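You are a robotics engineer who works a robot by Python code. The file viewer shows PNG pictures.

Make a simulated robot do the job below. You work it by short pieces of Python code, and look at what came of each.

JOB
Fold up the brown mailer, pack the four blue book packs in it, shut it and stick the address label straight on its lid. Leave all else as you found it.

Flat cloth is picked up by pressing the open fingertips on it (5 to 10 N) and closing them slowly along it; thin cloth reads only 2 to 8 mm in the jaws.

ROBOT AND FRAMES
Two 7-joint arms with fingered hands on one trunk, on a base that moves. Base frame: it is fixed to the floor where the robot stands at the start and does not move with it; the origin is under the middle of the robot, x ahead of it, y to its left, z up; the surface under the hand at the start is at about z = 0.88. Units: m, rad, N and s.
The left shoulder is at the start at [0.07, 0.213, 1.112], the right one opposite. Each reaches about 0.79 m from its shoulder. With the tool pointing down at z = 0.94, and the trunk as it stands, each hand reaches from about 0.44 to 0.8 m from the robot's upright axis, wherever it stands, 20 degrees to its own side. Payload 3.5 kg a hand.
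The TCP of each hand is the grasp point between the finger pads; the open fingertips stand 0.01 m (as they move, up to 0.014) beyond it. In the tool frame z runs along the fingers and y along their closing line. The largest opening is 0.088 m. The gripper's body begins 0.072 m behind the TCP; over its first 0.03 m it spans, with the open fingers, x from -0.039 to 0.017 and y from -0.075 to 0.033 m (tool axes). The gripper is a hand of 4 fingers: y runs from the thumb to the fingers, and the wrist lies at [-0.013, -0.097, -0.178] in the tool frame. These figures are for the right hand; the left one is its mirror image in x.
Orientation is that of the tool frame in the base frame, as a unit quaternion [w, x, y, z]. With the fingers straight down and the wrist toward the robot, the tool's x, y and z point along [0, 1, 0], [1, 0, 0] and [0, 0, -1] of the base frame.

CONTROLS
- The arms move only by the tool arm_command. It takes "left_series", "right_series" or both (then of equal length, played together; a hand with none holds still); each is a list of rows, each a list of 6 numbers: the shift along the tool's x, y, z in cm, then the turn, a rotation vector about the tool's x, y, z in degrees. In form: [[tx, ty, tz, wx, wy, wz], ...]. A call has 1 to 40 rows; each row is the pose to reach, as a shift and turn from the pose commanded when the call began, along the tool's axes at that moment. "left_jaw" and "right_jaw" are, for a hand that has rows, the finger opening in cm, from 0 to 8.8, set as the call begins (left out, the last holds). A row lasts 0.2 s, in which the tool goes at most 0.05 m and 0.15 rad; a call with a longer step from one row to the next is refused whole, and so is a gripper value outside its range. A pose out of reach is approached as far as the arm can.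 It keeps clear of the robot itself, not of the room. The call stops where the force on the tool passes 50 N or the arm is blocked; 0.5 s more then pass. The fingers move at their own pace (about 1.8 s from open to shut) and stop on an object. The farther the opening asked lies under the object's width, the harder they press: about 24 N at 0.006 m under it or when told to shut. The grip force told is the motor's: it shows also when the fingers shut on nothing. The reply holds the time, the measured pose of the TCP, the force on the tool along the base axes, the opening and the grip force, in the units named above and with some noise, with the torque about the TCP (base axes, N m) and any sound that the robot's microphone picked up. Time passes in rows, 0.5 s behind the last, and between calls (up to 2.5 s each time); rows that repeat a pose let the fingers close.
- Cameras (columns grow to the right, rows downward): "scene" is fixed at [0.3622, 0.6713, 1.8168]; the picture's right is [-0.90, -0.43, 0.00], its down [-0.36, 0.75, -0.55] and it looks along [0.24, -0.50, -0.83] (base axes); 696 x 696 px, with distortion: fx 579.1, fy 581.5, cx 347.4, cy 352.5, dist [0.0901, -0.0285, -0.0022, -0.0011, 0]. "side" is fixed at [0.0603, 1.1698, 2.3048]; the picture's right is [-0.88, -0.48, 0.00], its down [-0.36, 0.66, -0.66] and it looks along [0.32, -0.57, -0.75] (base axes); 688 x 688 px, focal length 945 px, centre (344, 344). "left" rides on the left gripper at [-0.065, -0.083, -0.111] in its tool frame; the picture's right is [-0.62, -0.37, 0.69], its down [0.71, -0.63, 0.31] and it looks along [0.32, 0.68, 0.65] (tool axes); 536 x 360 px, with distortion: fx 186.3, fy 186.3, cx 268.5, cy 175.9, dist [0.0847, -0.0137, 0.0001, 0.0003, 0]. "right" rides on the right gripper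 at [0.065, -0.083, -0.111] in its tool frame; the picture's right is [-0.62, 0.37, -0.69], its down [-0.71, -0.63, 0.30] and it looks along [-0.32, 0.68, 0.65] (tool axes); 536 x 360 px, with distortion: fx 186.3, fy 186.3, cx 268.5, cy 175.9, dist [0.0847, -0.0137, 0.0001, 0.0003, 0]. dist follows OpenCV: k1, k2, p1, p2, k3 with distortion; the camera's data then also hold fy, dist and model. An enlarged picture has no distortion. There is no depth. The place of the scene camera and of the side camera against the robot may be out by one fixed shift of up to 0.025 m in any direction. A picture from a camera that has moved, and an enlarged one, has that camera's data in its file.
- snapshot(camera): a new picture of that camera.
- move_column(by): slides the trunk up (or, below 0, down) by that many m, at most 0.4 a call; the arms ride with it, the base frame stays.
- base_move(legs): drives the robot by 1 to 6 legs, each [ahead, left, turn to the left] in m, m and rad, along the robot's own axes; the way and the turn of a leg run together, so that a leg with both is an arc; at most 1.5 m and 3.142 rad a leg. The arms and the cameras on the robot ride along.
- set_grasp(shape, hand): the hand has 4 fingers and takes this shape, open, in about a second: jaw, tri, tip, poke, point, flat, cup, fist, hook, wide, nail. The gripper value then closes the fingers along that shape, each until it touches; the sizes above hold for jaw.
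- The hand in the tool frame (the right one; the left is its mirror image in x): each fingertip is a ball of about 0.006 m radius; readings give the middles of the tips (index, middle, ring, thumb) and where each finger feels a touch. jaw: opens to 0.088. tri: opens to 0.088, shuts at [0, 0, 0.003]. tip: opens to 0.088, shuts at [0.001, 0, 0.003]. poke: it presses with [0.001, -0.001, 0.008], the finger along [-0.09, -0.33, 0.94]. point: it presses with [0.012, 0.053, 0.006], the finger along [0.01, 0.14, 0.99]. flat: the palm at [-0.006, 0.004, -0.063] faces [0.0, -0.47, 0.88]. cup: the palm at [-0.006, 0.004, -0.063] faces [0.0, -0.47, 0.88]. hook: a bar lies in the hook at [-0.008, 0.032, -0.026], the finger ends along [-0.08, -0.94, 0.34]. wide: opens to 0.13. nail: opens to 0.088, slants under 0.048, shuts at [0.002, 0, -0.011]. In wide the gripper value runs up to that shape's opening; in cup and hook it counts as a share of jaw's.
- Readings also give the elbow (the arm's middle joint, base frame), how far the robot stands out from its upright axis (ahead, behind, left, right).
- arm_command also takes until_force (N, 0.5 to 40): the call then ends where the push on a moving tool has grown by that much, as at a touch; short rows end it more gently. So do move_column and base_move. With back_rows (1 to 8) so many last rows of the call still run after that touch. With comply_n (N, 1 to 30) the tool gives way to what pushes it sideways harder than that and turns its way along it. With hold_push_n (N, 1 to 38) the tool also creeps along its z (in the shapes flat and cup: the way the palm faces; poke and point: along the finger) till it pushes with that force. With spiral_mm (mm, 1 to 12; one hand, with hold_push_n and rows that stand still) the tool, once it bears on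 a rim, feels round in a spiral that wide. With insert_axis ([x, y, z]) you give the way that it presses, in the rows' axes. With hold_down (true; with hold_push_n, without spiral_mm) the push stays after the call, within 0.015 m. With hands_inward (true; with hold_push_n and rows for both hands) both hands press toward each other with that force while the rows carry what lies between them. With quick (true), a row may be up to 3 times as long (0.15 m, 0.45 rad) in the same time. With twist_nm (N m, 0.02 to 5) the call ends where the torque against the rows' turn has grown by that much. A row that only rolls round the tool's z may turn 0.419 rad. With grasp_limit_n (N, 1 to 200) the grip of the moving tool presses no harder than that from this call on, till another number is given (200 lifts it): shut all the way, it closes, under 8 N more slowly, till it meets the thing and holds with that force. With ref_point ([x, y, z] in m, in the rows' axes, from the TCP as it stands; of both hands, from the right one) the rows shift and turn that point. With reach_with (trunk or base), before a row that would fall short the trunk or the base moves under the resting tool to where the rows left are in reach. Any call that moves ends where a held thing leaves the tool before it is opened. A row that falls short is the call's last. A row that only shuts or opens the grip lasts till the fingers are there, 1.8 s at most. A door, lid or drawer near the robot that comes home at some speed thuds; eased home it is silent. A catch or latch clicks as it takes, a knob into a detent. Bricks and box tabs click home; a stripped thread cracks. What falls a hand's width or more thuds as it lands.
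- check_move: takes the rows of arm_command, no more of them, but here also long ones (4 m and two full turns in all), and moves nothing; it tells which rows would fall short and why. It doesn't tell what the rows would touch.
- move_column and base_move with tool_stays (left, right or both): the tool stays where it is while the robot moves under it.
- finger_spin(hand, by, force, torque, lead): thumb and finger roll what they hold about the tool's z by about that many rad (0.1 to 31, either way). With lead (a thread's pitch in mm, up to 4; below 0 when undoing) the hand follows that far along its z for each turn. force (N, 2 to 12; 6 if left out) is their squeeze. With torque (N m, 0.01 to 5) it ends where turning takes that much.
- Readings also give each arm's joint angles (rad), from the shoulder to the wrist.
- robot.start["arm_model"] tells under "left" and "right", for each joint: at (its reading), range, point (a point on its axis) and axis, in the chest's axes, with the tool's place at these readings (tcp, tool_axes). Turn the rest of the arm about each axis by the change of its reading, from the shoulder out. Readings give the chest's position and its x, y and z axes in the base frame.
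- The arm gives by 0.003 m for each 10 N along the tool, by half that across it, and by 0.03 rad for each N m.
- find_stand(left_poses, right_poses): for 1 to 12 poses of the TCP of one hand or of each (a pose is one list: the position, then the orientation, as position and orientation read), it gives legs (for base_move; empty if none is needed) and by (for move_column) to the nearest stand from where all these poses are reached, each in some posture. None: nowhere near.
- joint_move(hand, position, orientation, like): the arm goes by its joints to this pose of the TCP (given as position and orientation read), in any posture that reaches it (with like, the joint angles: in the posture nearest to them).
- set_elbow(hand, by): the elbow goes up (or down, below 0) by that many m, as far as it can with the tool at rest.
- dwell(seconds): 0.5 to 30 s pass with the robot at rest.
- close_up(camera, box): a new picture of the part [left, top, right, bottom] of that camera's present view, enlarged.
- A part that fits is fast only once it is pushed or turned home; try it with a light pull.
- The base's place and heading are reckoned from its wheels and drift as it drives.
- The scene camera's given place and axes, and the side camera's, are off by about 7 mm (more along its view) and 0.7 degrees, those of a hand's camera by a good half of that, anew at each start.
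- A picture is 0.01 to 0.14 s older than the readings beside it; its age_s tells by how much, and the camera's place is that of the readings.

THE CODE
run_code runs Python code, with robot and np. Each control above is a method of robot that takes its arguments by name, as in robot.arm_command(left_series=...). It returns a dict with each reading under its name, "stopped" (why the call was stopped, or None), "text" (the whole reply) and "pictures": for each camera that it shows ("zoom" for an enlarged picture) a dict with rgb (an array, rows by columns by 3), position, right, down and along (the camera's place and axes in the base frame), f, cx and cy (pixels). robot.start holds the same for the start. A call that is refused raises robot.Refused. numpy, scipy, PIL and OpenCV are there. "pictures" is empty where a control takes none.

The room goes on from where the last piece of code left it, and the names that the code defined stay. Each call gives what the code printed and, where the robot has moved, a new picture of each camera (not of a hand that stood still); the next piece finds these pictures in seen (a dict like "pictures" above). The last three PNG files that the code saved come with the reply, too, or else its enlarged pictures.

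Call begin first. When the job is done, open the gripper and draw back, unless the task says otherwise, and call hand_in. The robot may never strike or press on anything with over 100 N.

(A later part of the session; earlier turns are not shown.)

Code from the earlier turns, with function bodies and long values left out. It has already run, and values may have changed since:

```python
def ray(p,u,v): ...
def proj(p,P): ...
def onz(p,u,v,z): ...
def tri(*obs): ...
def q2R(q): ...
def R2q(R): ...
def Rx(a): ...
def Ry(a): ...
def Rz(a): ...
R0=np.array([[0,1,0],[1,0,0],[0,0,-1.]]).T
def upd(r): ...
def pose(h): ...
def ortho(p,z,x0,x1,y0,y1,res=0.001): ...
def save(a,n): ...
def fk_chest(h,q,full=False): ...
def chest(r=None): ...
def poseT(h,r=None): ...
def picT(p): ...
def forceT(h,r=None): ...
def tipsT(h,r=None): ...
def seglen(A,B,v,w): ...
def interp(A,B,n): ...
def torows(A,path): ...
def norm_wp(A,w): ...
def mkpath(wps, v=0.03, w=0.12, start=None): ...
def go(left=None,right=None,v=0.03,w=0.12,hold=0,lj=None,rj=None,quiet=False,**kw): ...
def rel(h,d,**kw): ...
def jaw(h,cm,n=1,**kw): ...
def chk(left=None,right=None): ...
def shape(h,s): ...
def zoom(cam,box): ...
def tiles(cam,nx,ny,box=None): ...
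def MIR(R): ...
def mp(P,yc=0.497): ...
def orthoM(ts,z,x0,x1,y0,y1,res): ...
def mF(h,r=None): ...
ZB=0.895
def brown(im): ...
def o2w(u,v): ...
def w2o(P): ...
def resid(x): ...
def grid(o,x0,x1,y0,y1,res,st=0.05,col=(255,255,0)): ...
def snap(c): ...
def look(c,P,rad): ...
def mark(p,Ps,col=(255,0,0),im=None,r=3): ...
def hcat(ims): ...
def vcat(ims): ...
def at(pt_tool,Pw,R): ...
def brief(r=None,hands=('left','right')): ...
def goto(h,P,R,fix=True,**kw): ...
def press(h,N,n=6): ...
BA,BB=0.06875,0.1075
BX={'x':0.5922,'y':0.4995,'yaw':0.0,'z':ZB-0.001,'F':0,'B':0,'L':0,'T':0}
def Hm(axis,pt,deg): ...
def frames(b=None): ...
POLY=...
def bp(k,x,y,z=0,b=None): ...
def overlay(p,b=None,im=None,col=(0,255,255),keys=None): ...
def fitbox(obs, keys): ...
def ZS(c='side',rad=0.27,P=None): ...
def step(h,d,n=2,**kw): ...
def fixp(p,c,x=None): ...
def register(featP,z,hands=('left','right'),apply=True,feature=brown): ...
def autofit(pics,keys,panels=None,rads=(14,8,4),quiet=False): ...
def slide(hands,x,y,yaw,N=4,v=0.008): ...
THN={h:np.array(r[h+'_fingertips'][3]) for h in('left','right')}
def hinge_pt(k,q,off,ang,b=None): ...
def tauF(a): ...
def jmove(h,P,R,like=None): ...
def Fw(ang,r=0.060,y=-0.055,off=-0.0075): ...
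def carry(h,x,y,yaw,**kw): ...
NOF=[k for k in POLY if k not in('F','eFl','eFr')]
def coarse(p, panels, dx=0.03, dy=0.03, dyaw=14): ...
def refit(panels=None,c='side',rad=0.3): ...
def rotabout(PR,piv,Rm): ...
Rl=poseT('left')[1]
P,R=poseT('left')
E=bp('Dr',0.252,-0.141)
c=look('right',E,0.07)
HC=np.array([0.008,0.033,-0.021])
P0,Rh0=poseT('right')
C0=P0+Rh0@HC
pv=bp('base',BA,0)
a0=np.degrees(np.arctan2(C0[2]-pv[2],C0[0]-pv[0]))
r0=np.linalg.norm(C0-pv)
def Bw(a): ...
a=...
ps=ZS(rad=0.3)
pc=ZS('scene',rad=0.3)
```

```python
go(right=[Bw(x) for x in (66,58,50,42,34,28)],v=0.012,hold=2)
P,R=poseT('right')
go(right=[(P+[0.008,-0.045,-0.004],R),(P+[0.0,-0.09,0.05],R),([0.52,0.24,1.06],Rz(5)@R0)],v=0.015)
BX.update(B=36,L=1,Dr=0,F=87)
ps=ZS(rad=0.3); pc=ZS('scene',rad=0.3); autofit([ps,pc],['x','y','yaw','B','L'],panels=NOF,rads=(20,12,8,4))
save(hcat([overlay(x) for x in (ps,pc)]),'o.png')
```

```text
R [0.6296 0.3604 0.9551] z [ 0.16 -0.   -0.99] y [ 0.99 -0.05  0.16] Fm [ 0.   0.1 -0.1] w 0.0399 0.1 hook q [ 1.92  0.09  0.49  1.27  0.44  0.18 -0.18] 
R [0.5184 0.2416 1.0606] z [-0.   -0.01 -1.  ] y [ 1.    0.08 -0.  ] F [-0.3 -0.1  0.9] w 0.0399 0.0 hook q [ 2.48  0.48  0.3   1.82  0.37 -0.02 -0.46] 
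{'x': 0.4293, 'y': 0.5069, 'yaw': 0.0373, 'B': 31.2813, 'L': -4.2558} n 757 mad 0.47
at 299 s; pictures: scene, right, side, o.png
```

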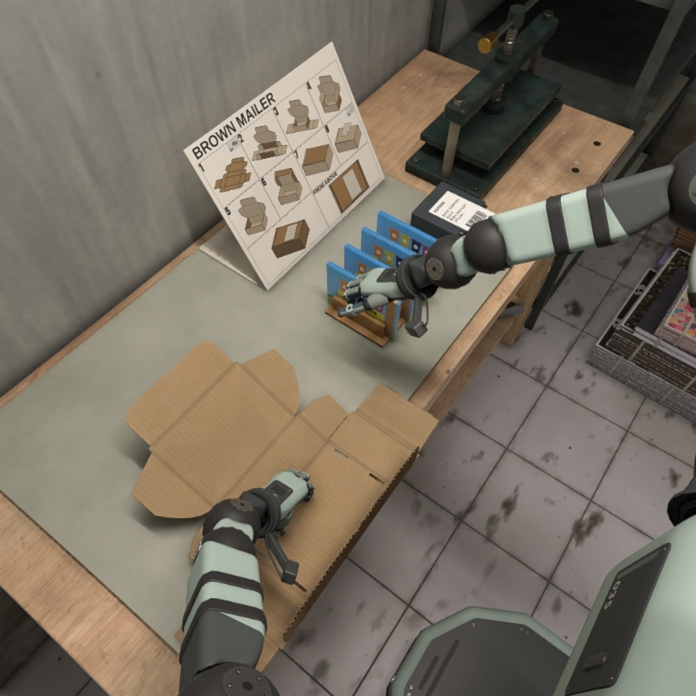

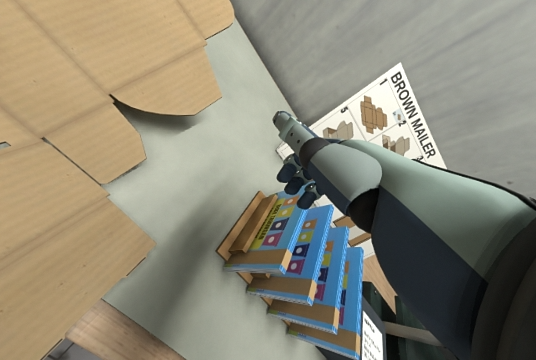

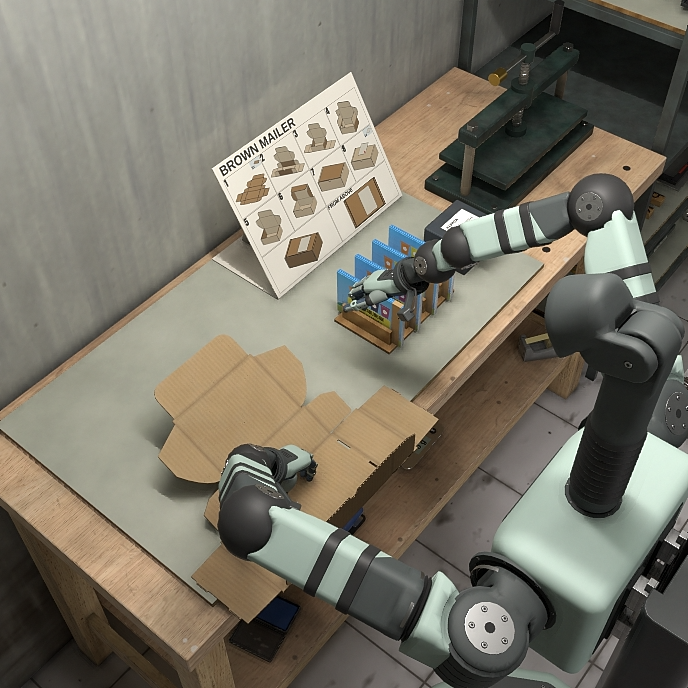

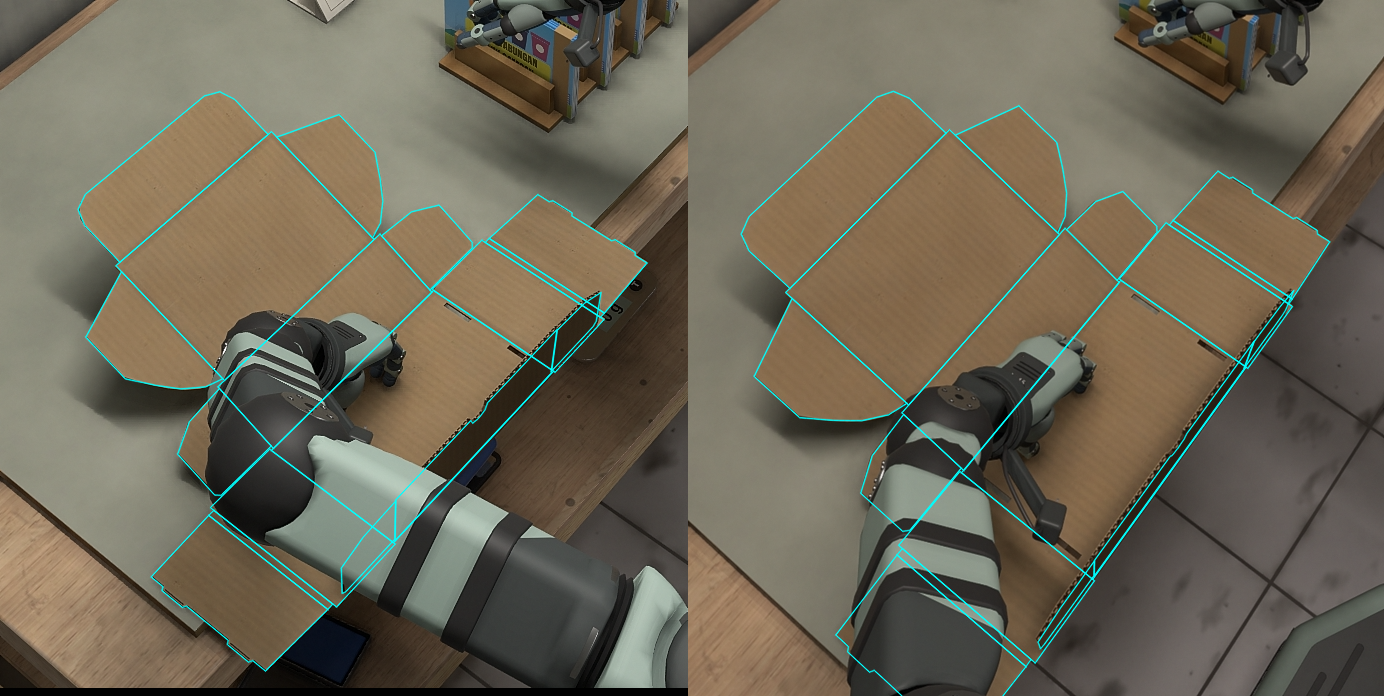

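```python
SG={'l':1,'r':-1}; HAND={'l':'left','r':'right'}; OTH={'l':'right','r':'left'}
def ori(h,yaw,pitch=0,roll=0):
    # yaw: turned inward; pitch: fingers forward; roll: top of the hand inward; relative to the box's heading
    R=Rz(yaw)@Rx(-roll)@Ry(-pitch)@R0
    return Rz(BX['yaw'])@(R if h=='right' else MIR(R))
def holdat(h,x,y,R,N,jawcm=None,above=0.10,via=True):
    P=bp('base',x,y); kw={('lj' if h=='left' else 'rj'):jawcm} if jawcm is not None else {}
    if via: go(**{h:[([P[0],P[1],ZB+above],R)]},quiet=True,**kw); kw={}
    go(**{h:[([P[0],P[1],ZB+0.022],R)]},quiet=True,hold=2,**kw)
    go(**{h:[([P[0],P[1],ZB],R)]},v=0.002,until_force=3,quiet=True)
    return press(h,N,n=8)
def up(h,d=0.08):
    P,R=poseT(h); r=go(**{h:[(P+[0,0,d],R)]},v=0.02,quiet=True)
    if r['stopped']: print('  up:',r['stopped']); r=go(**{h:[(P+[0,0,d],R)]},v=0.02,quiet=True)
    return r
def Iw(s,ang,r=0.060,x=-0.055,off=-0.0075):
    h=HAND[s]; g=SG[s]; b=dict(BX); b['R1'+s]=ang/2; b['R2'+s]=ang/2
    return at(THN[h],bp('R2'+s,x,g*(0.1855+r-0.003),off,b),ori(h,8,np.interp(ang,[0,50],[21,25]),np.interp(ang,[0,50],[0,18])))
up('left',0.08)
shape('right','nail'); jaw('right',4.5,n=4)
holdat('left',0.028,-0.148,ori('left',70),20,jawcm=0)
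P,R=Iw('r',-3)
w=[(P+[-0.03,0,0.08],R),(P+[-0.03,0,0],R),(P,R)]
chk(right=w+[Iw('r',25),Iw('r',52)])
go(right=w[:2]); goto('right',P,R,v=0.01)
```

```text
up: stopped in row 3 (left hand): the held thing left the tool; the commanded pose is now the measured one
R [0.5197 0.2409 1.0582] z [-0.   -0.01 -1.  ] y [ 1.    0.08 -0.  ] F [-0.7 -0.1 -0.1] w 0.0823 0.1 nail q [ 2.48  0.48  0.3   1.82  0.37 -0.02 -0.46] 
R [0.5193 0.2419 1.06  ] z [-0.   -0.01 -1.  ] y [ 1.    0.08 -0.  ] Fm [-0.1 -0.1 -0.1] w 0.0438 0.1 nail q [ 2.48  0.48  0.3   1.83  0.37 -0.02 -0.45] 
L [0.4602 0.3539 0.901 ] z [ 0.01 -0.01 -1.  ] y [ 0.34 -0.94  0.01] Fm [-0.1 -1.5 15.5] w 0.0 23.9 jaw q [ 1.74 -0.13  0.78  1.25  0.18 -0.17 -1.15] {'touch': [[-0.0032, -0.0046, 0.0016], None, [0.0204, 0.001, 0.0054], None]}
every row is in reach
right fingertips at the last pose, as now bent (base frame): [[0.474, 0.214, 0.958], [0.432, 0.212, 0.973], [0.427, 0.201, 0.983], [0.421, 0.208, 0.936]]
R [0.3758 0.2699 0.8821] z [ 0.35  0.06 -0.93] y [0.92 0.13 0.36] F [ 0.3  0.4 -0.2] w 0.0438 0.1 nail q [ 1.56  0.93  0.34  2.24 -1.03  0.9  -1.92] 
R [0.4059 0.2701 0.8852] z [ 0.35  0.05 -0.94] y [0.93 0.12 0.35] F [-0.5  0.6  0.6] w 0.0438 0.0 nail q [ 1.67  0.9   0.36  2.18 -0.77  0.92 -1.66]
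at 317 s; pictures: scene, right, left, side
```

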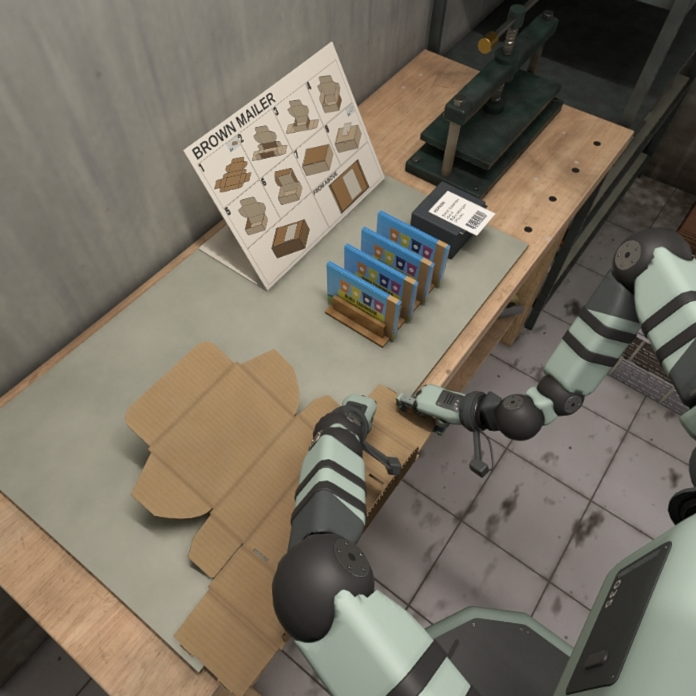

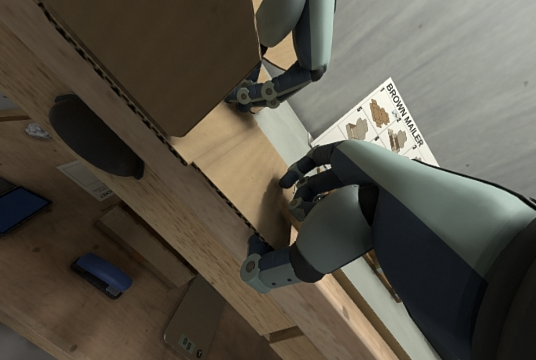

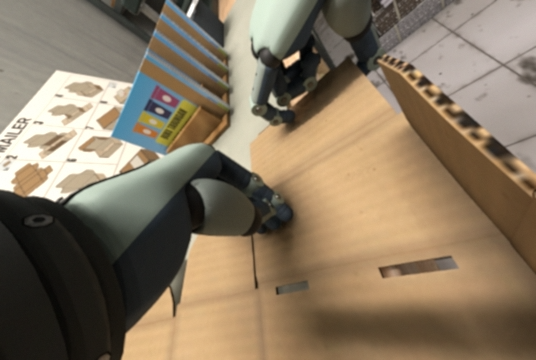

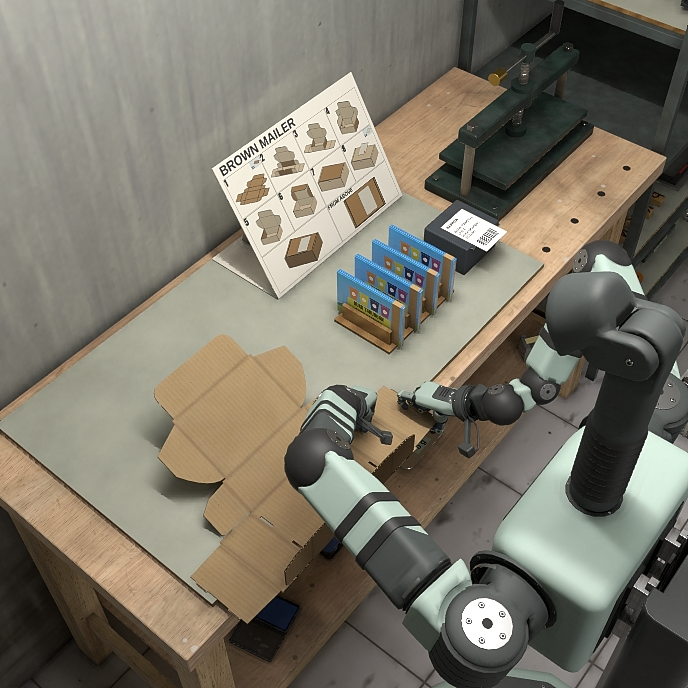

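```python
def Iw(s,ang,r=0.060,x=-0.055,off=-0.0075):
    h=HAND[s]; g=SG[s]; b=dict(BX); b['R1'+s]=ang/2; b['R2'+s]=ang/2
    return at(THN[h],bp('R2'+s,x,g*(0.1855+r-0.003),off,b),ori(h,8,np.interp(ang,[0,70],[21,25]),np.interp(ang,[0,70],[0,25])))
for a in (14,28,42,56,70):
    r=go(right=[Iw('r',x) for x in (a-7,a)],v=0.01,hold=3)
    print('  a',a,'L',forceT('left').round(1),r.get('left_touch'))
    if r['stopped'] or np.linalg.norm(mF('right'))>7 or np.linalg.norm(mF('right'))<0.6: break
pa=look('right',bp('Sr',-0.05,-0.18,0.02),0.07); A=pa['rgb']; Bq=snap('left')['rgb']
go(right=[Iw('r',x) for x in np.arange(a-10,0,-10)],v=0.012,hold=3)
pr=look('right',bp('Sr',-0.05,-0.18,0.02),0.07); pl=snap('left')
BX.update(R1r=12,R2r=12)
save(vcat([hcat([A,Bq]),hcat([overlay(pr,keys=['Sr','R1r','R2r']),overlay(pl,keys=['Sr','R1r','R2r'])])]),'o.png')
```

```text
R [0.4058 0.2679 0.9019] z [ 0.38 -0.02 -0.93] y [0.92 0.16 0.37] Fm [ 0.1 -0.  -0.8] w 0.0444 0.1 nail q [ 1.64  0.91  0.39  2.21 -0.85  0.98 -1.83] {'touch': [None, None, None, [0.0013, -0.0292, -0.0183]]}
  a 14 L [ 0.5 -1.1 20.6] [[-0.0049, -0.0063, 0.003], None, [0.0197, 0.0018, 0.0055], None]
R [0.4027 0.2723 0.9172] z [ 0.41 -0.11 -0.91] y [0.9  0.2  0.38] Fm [ 0.2 -0.4 -1.2] w 0.0444 0.1 nail q [ 1.61  0.85  0.39  2.26 -1.07  1.09 -2.09] {'touch': [None, None, None, [0.002, -0.0256, -0.0161]]}
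  a 28 L [ 1.2 -1.1 21.1] [[-0.005, -0.0063, 0.0033], None, [0.0199, 0.0012, 0.0064], None]
R [0.4063 0.2783 0.9319] z [ 0.43 -0.18 -0.89] y [0.89 0.23 0.38] Fm [-0.3 -0.9 -0.9] w 0.0454 0.2 nail q [ 1.6   0.78  0.4   2.28 -1.24  1.18 -2.29] {'touch': [None, None, None, [0.0025, -0.027, -0.0162]]}
  a 42 L [-0.3 -1.2 20. ] [[-0.005, -0.006, 0.0034], None, [0.0189, -0.0002, 0.0067], None]
R [0.4072 0.2893 0.9411] z [ 0.45 -0.25 -0.86] y [0.88 0.26 0.38] Fm [ 0.7 -1.1 -1.4] w 0.0451 0.0 nail q [ 1.94  0.26  0.02  2.32 -0.82  1.42 -1.38] {'touch': [None, None, None, [0.0032, -0.0266, -0.0151]]}
  a 56 L [-0.3  0.2 21.2] [[-0.0052, -0.0075, 0.0029], None, [0.0193, 0.0015, 0.0061], None]
R [0.403  0.3005 0.9508] z [ 0.47 -0.32 -0.82] y [0.87 0.31 0.38] Fm [ 0.5 -1.4 -0.8] w 0.045 0.0 nail q [ 1.94  0.26  0.1   2.35 -0.79  1.53 -1.49] {'touch': [None, None, None, [0.0036, -0.0267, -0.0151]]}
  a 70 L [-0.3 -0.7 18.4] [[-0.0043, -0.0064, 0.0026], None, [0.0207, 0.0009, 0.0052], None]
R [0.4073 0.2668 0.8999] z [ 0.37 -0.01 -0.93] y [0.92 0.16 0.36] Fm [ 0.2 -0.  -0.2] w 0.0454 0.1 nail q [ 1.75 -0.12 -0.51  2.16 -1.34  1.24 -0.98]
at 327 s; pictures: scene, right, side, o.png
```

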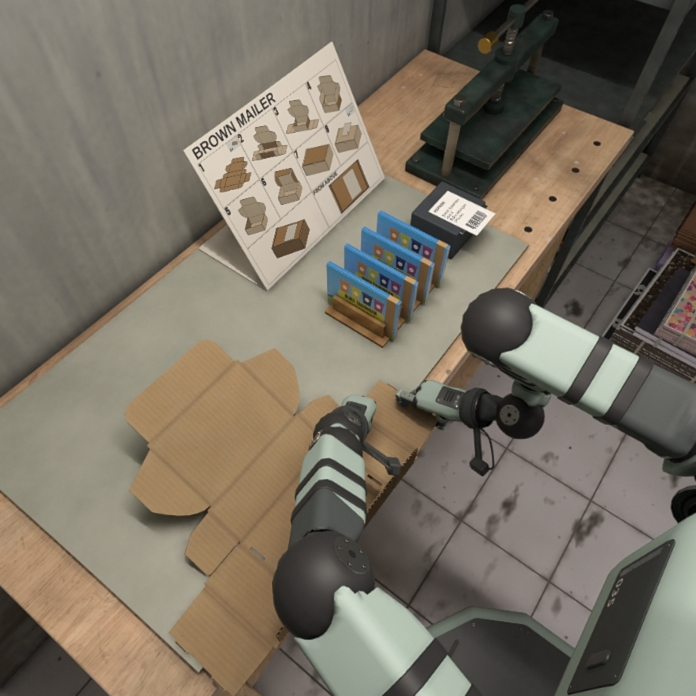

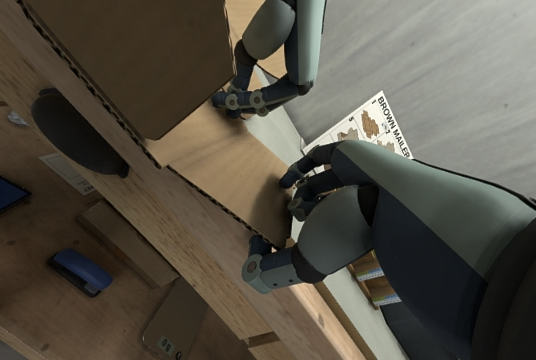

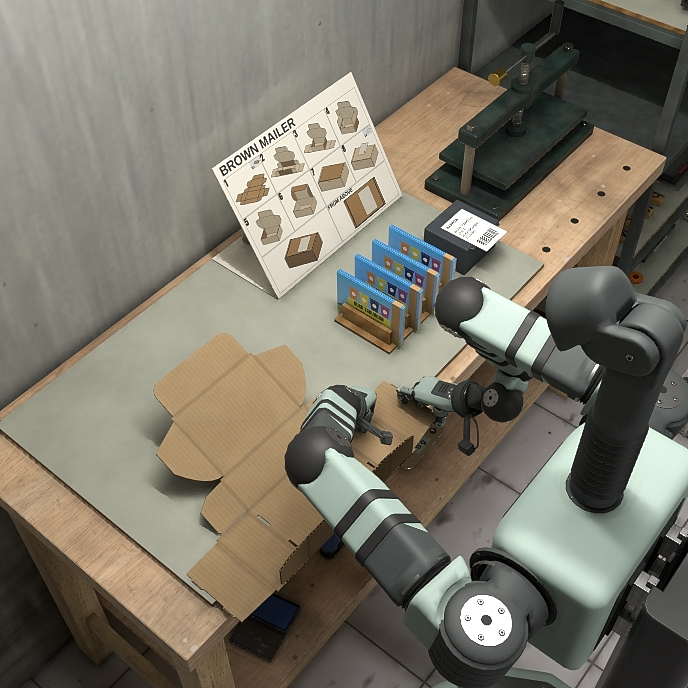

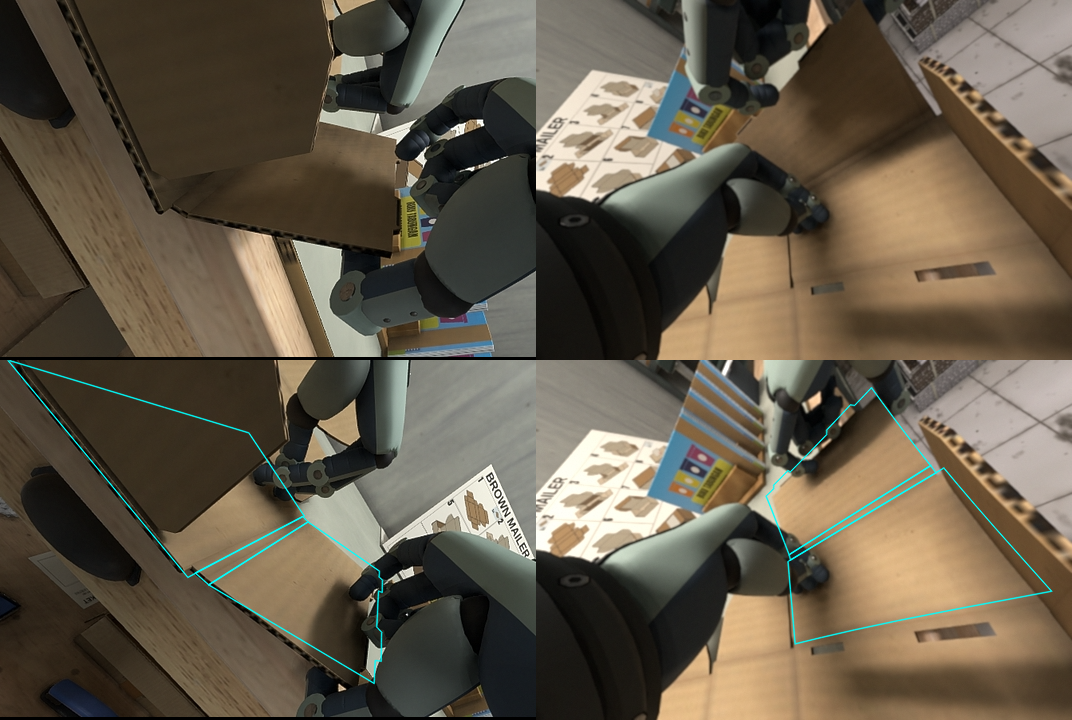

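```python
P,R=poseT('right'); go(right=[(P+[-0.005,-0.03,0.0],R),(P+[0.0,-0.04,0.10],R)],quiet=True)
QN=[2.3,0.3,0.6,1.9,0.6,0.1,-0.2]
jmove('right',[0.44,0.22,1.08],Rz(15)@R0,like=QN)
up('left',0.11)
go(left=[([0.46,0.78,1.05],ori('left',10))])
shape('left','nail'); jaw('left',4.5,n=4); shape('right','jaw')
BX.update(R1r=10,R2r=10)
ps=ZS(rad=0.3); pc=ZS('scene',rad=0.3); autofit([ps,pc],['x','y','yaw','B','L','R2r'],panels=NOF,rads=(12,8,4))
save(hcat([overlay(x) for x in (ps,pc)]),'o.png')
holdat('right',0.028,0.148,ori('right',70),20,jawcm=0,above=0.13)
P,R=Iw('l',-3)
w=[(P+[-0.03,0,0.08],R),(P+[-0.03,0,0],R),(P,R)]
chk(left=w+[Iw('l',35),Iw('l',70)])
go(left=w[:2]); goto('left',P,R,v=0.01)
```

```text
R [0.4407 0.2202 1.0809] z [-0.  0. -1.] y [0.97 0.26 0.  ] F [0.7 0.2 0. ] w 0.0454 0.0 nail q [ 2.74  0.66  0.13  2.1   0.31 -0.02 -0.71] 
L [0.4598 0.7806 1.0494] z [ 0.  0. -1.] y [ 0.98 -0.18  0.  ] F [ 0.2  0.  -0.2] w 0.0 23.9 jaw q [ 2.51  0.91  0.44  2.    0.58  0.09 -0.83] 
L [0.4597 0.7804 1.0495] z [ 0.  0. -1.] y [ 0.98 -0.18  0.  ] F [-1.  -0.4  0.6] w 0.0797 0.0 nail q [ 2.51  0.91  0.44  2.    0.58  0.09 -0.83] 
L [0.4597 0.7805 1.0494] z [ 0.  0. -1.] y [ 0.98 -0.18  0.  ] Fm [ 0.   0.3 -0.1] w 0.0448 0.0 nail q [ 2.51  0.91  0.44  2.    0.58  0.09 -0.83] 
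R [0.4416 0.2216 1.0789] z [-0.  0. -1.] y [ 0.97  0.26 -0.  ] F [ 0.5 -1.4 -0.2] w 0.0812 0.0 jaw q [ 2.74  0.68  0.15  2.1   0.33 -0.01 -0.72] 
{'x': 0.433, 'y': 0.5101, 'yaw': -1.1944, 'B': 31.3709, 'L': -4.0915, 'R2r': 8.8044} n 713 mad 0.46
R [0.4656 0.6586 0.9038] z [ 0.01  0.01 -1.  ] y [0.36 0.93 0.01] Fm [-1.8 -1.3 17. ] w 0.0 23.8 jaw q [ 1.76 -0.32  0.57  1.09  0.   -0.22 -0.89] 
every row is in reach
left fingertips at the last pose, as now bent (base frame): [[0.554, 0.612, 0.969], [0.517, 0.627, 0.983], [0.515, 0.638, 0.995], [0.509, 0.639, 0.948]]
L [0.3857 0.7477 0.8839] z [ 0.35 -0.06 -0.93] y [ 0.92 -0.14  0.36] F [-0.1  0.1 -0.4] w 0.0448 0.0 nail q [ 1.64  1.09  0.36  2.16 -0.76  0.73 -1.78] 
L [0.4123 0.7459 0.8827] z [ 0.35 -0.06 -0.93] y [ 0.92 -0.15  0.36] F [ 0.9  1.2 -0.4] w 0.0448 0.1 nail q [ 1.68  1.04  0.39  2.09 -0.64  0.71 -1.63]
at 355 s; pictures: scene, right, left, side, o.png
```

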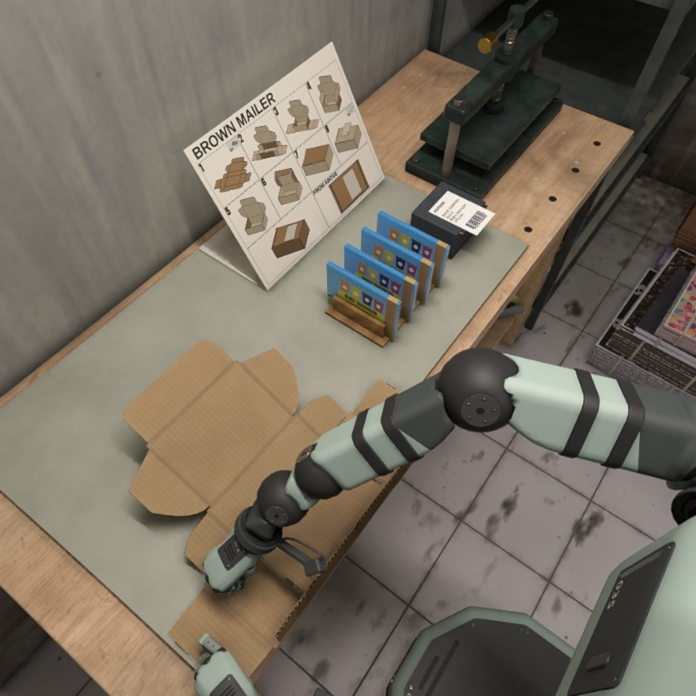

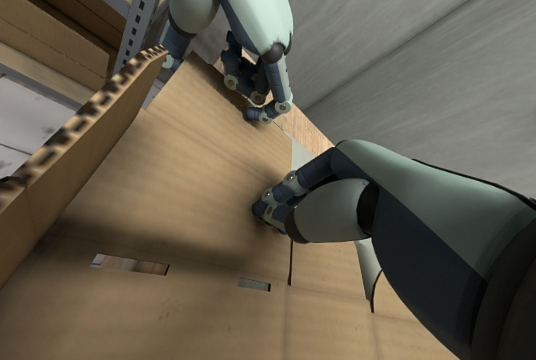

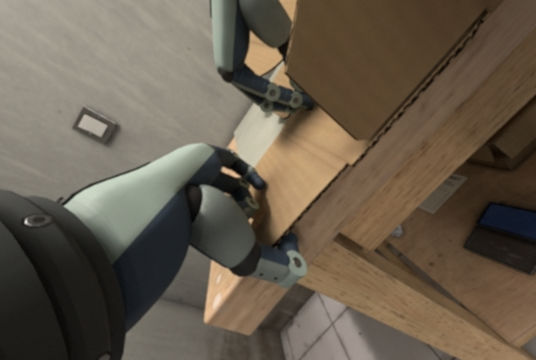

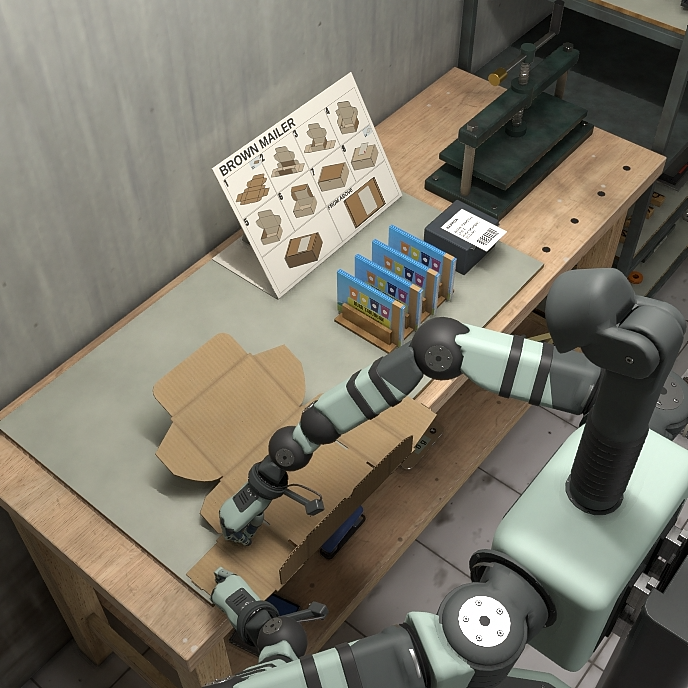

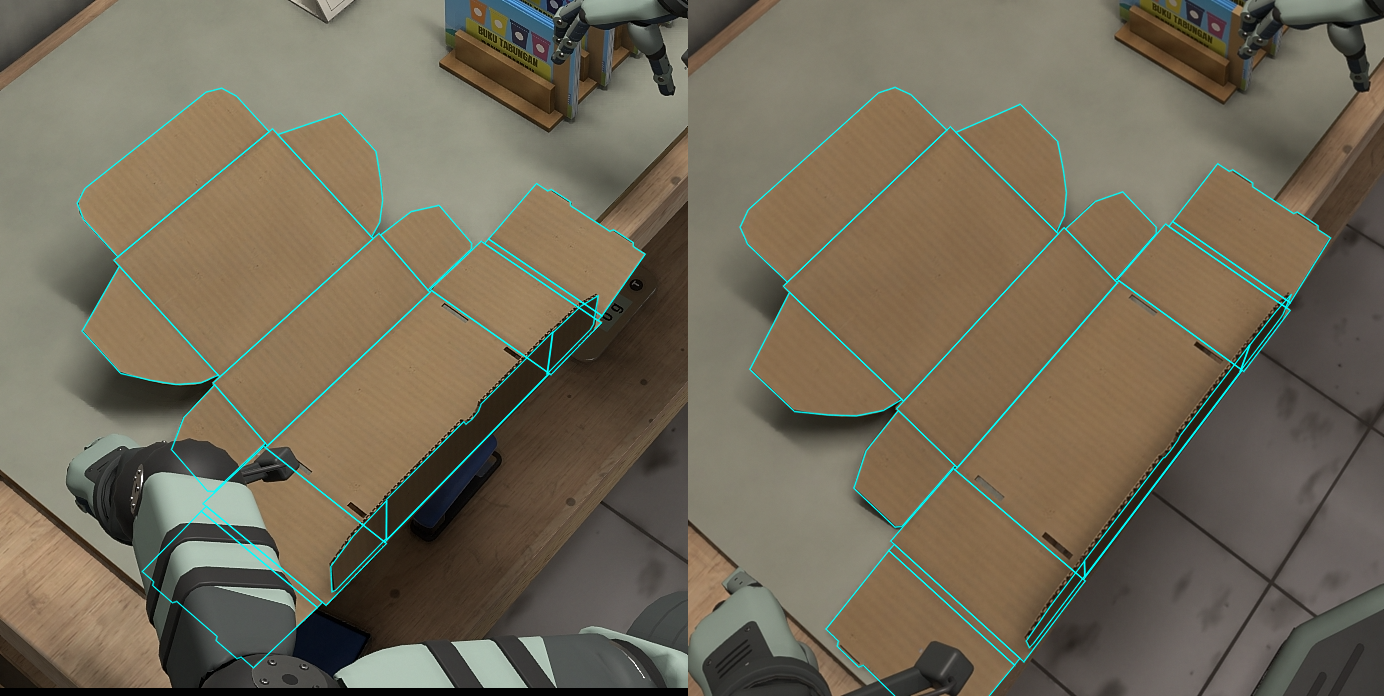

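```python
for a in (20,40,58,76):
    r=go(left=[Iw('l',x,x=-0.053) for x in (a-9,a)],v=0.01,hold=2)
    if r['stopped'] or np.linalg.norm(mF('left'))>7 or (a>25 and not r.get('left_touch')): break
A=snap('right')['rgb']
go(left=[Iw('l',x,x=-0.053) for x in np.arange(a-12,10,-12)],v=0.012,hold=1)
P,R=poseT('left'); go(left=[(P+[-0.005,0.03,0.0],R),(P+[0.0,0.04,0.10],R)],quiet=True)
jmove('left',[0.44,0.80,1.08],ori('left',15),like=QN)
up('right',0.11)
go(right=[([0.47,0.40,1.05],ori('right',20))])
BX.update(R1l=11,R2l=11)
ps=ZS(rad=0.3); pc=ZS('scene',rad=0.3); autofit([ps,pc],['x','y','yaw','B','R2l','R2r'],panels=NOF,rads=(12,8,4))
save(hcat([overlay(x) for x in (ps,pc)]+[A]),'o.png')
```

```text
L [0.4146 0.7483 0.909 ] z [ 0.39  0.05 -0.92] y [ 0.91 -0.19  0.37] Fm [-0.   0.  -1.4] w 0.0449 0.2 nail q [ 1.8   1.04  0.36  2.2  -0.6   0.85 -1.74] {'touch': [None, None, None, [-0.001, -0.0299, -0.0182]]}
L [0.4163 0.7395 0.9278] z [ 0.43  0.17 -0.89] y [ 0.89 -0.24  0.38] Fm [ 0.4  1.1 -1.4] w 0.0451 0.1 nail q [ 1.78  0.99  0.38  2.26 -0.74  1.01 -1.96] {'touch': [None, None, None, [-0.003, -0.0271, -0.0154]]}
L [0.4132 0.7264 0.9435] z [ 0.46  0.25 -0.85] y [ 0.88 -0.29  0.39] Fm [ 0.1  1.2 -1.4] w 0.044 0.1 nail q [ 1.71  0.89  0.38  2.31 -1.05  1.13 -2.29] {'touch': [None, None, None, [-0.0026, -0.0262, -0.0149]]}
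L [0.4146 0.711  0.9522] z [ 0.48  0.31 -0.82] y [ 0.86 -0.32  0.38] Fm [ 0.4  1.4 -0.1] w 0.0447 0.0 nail q [ 1.36  0.87  0.75  2.3  -1.47  1.19 -2.94] {'touch': [None, None, None, [-0.0055, -0.0279, -0.0145]]}
L [0.4155 0.7468 0.9069] z [ 0.38  0.04 -0.92] y [ 0.91 -0.19  0.37] F [ 0.2 -0.3  0.4] w 0.0449 0.1 nail q [ 1.54  1.21  0.73  2.19 -0.45  0.8  -1.83] {'touch': [[0.0044, 0.0268, -0.0056], None, None, None]}
L [0.4392 0.7995 1.0812] z [ 0.01 -0.   -1.  ] y [ 0.96 -0.28  0.01] F [-0.   0.8 -0.1] w 0.0449 0.2 nail q [ 2.8   0.7   0.01  2.03  0.24 -0.12 -0.84] 
R [0.4686 0.3976 1.0492] z [-0. -0. -1.] y [ 0.95  0.32 -0.  ] F [-0.2  0.2  0.7] w 0.0 24.0 jaw q [ 2.41  0.3   0.59  1.99  0.45  0.11 -0.34] 
{'x': 0.4366, 'y': 0.5096, 'yaw': -0.2272, 'B': 31.3235, 'R2l': 15.4326, 'R2r': 9.0533} n 657 mad 0.46
at 370 s; pictures: scene, right, left, side, o.png
```

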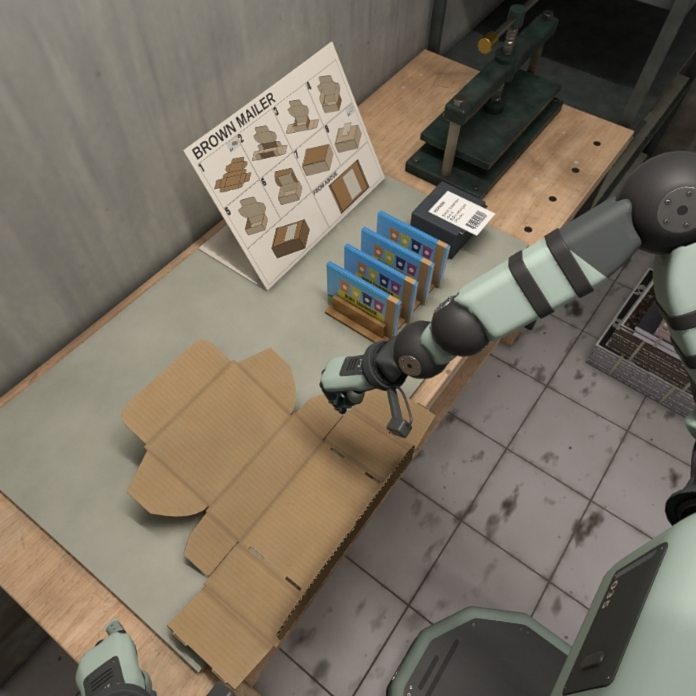

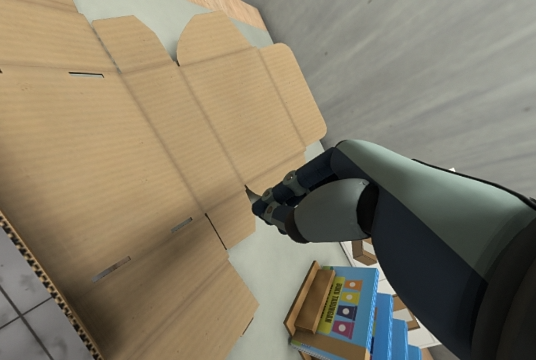

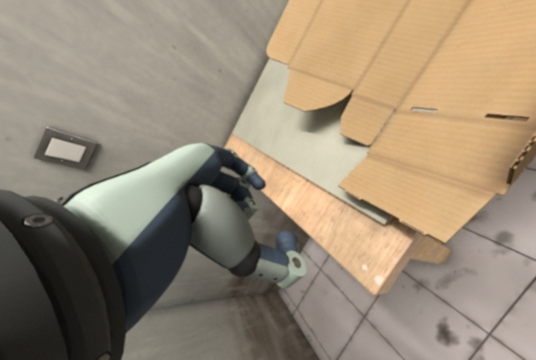

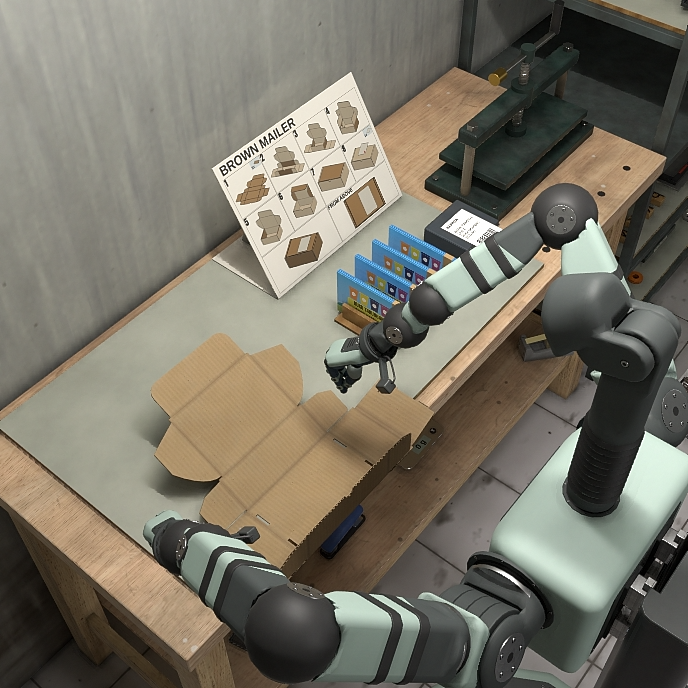

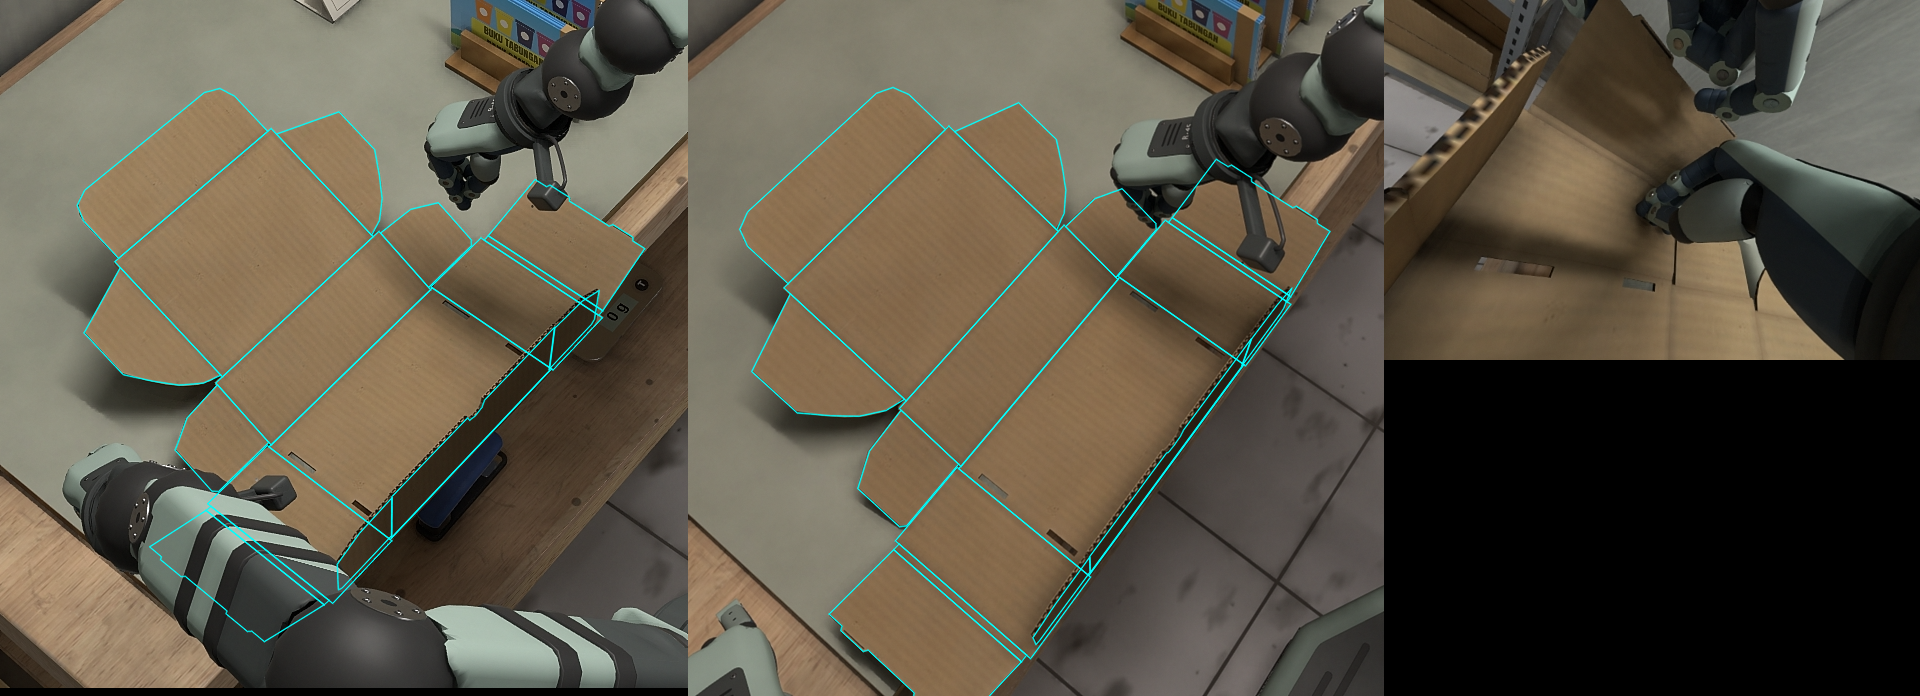

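```python
shape('left','jaw')
Rl=ori('left',10); Rr=ori('right',10)
TJ={'left':np.array([0,-0.036,0.003]),'right':np.array([0,-0.036,0.003])}
A={h:bp('base',-BA-0.022,g*0.085,0.028) for h,g in(('left',1),('right',-1))}
go(left=[at(TJ['left'],A['left']+[0,0,0.10],Rl)],right=[at(TJ['right'],A['right']+[0,0,0.10],Rr)],lj=6,rj=6,hold=3)
go(left=[at(TJ['left'],A['left'],Rl)],right=[at(TJ['right'],A['right'],Rr)],v=0.015,hold=1)
d=np.array([0.505-BX['x']+0.013,-0.008,0])
go(left=[poseT('left')[0]+d],right=[poseT('right')[0]+d],v=0.008,hold=2)
go(left=[poseT('left')[0]+[-0.008,0,0],poseT('left')[0]+[-0.008,0,0.08],([0.46,0.74,1.07],ori('left',20))],right=[poseT('right')[0]+[-0.008,0,0],poseT('right')[0]+[-0.008,0,0.08],([0.46,0.32,1.09],ori('right',20))],quiet=True)
BX.update(x=0.505,y=0.503)
def refit2(keys=('x','y','yaw'),panels=None,rads=(14,8,4),co=True,rad=0.3,P=None):
    ps=ZS(rad=rad,P=P); pc=ZS('scene',rad=rad,P=P)
    if co: coarse(ps,list(POLY),dx=0.02,dy=0.02,dyaw=8)
    autofit([ps,pc],list(keys),panels=panels,rads=rads); save(hcat([overlay(x) for x in (ps,pc)]),'o.png'); return ps,pc
ps,pc=refit2(['x','y','yaw','B'])
```

```text
L [0.4417 0.8001 1.079 ] z [ 0. -0. -1.] y [ 0.96 -0.28  0.  ] F [-0.6 -0.7  0.5] w 0.0838 0.0 jaw q [ 2.8   0.7   0.01  2.03  0.24 -0.12 -0.84] 
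L [0.3822 0.5875 1.0251] z [-0.01  0.   -1.  ] y [ 0.98 -0.18 -0.01] Fm [-0.  -0.1  0.1] w 0.0618 0.1 jaw q [2.56 0.11 0.51 2.34 0.44 0.34 0.09] 
R [0.3804 0.433  1.0277] z [-0.  0. -1.] y [ 0.99  0.17 -0.  ] Fm [-0.1  0.  -0.1] w 0.0621 0.1 jaw q [2.47 0.09 0.73 2.28 0.66 0.31 0.23] 
L [0.3792 0.5893 0.9255] z [-0. -0. -1.] y [ 0.98 -0.18 -0.  ] F [-0.3  0.3  0.7] w 0.0618 0.0 jaw q [2.21 0.02 0.42 2.24 0.39 0.63 0.07] 
R [0.3827 0.4324 0.9254] z [ 0.  0. -1.] y [0.99 0.17 0.  ] F [-0.4  0.2  0.5] w 0.0621 0.2 jaw q [ 2.15 -0.04  0.6   2.17  0.61  0.59  0.22] 
L [0.461  0.5807 0.9264] z [-0. -0. -1.] y [ 0.98 -0.18 -0.  ] Fm [-0.3  0.2  0.1] w 0.0626 0.0 jaw q [ 2.15  0.04  0.4   1.94  0.31  0.4  -0.08] 
R [0.4633 0.423  0.9234] z [ 0.  0. -1.] y [0.99 0.17 0.  ] Fm [ 0.2 -0.1 -0.1] w 0.0622 0.0 jaw q [ 2.1   0.04  0.52  1.9   0.45  0.41 -0.05] {'touch': [None, None, None, [0.0009, -0.0289, -0.0403]]}
{'x': 0.5026, 'y': 0.5037, 'yaw': 1.0277, 'B': 31.6121} n 1012 mad 0.61
at 382 s; pictures: scene, right, left, side, o.png
```

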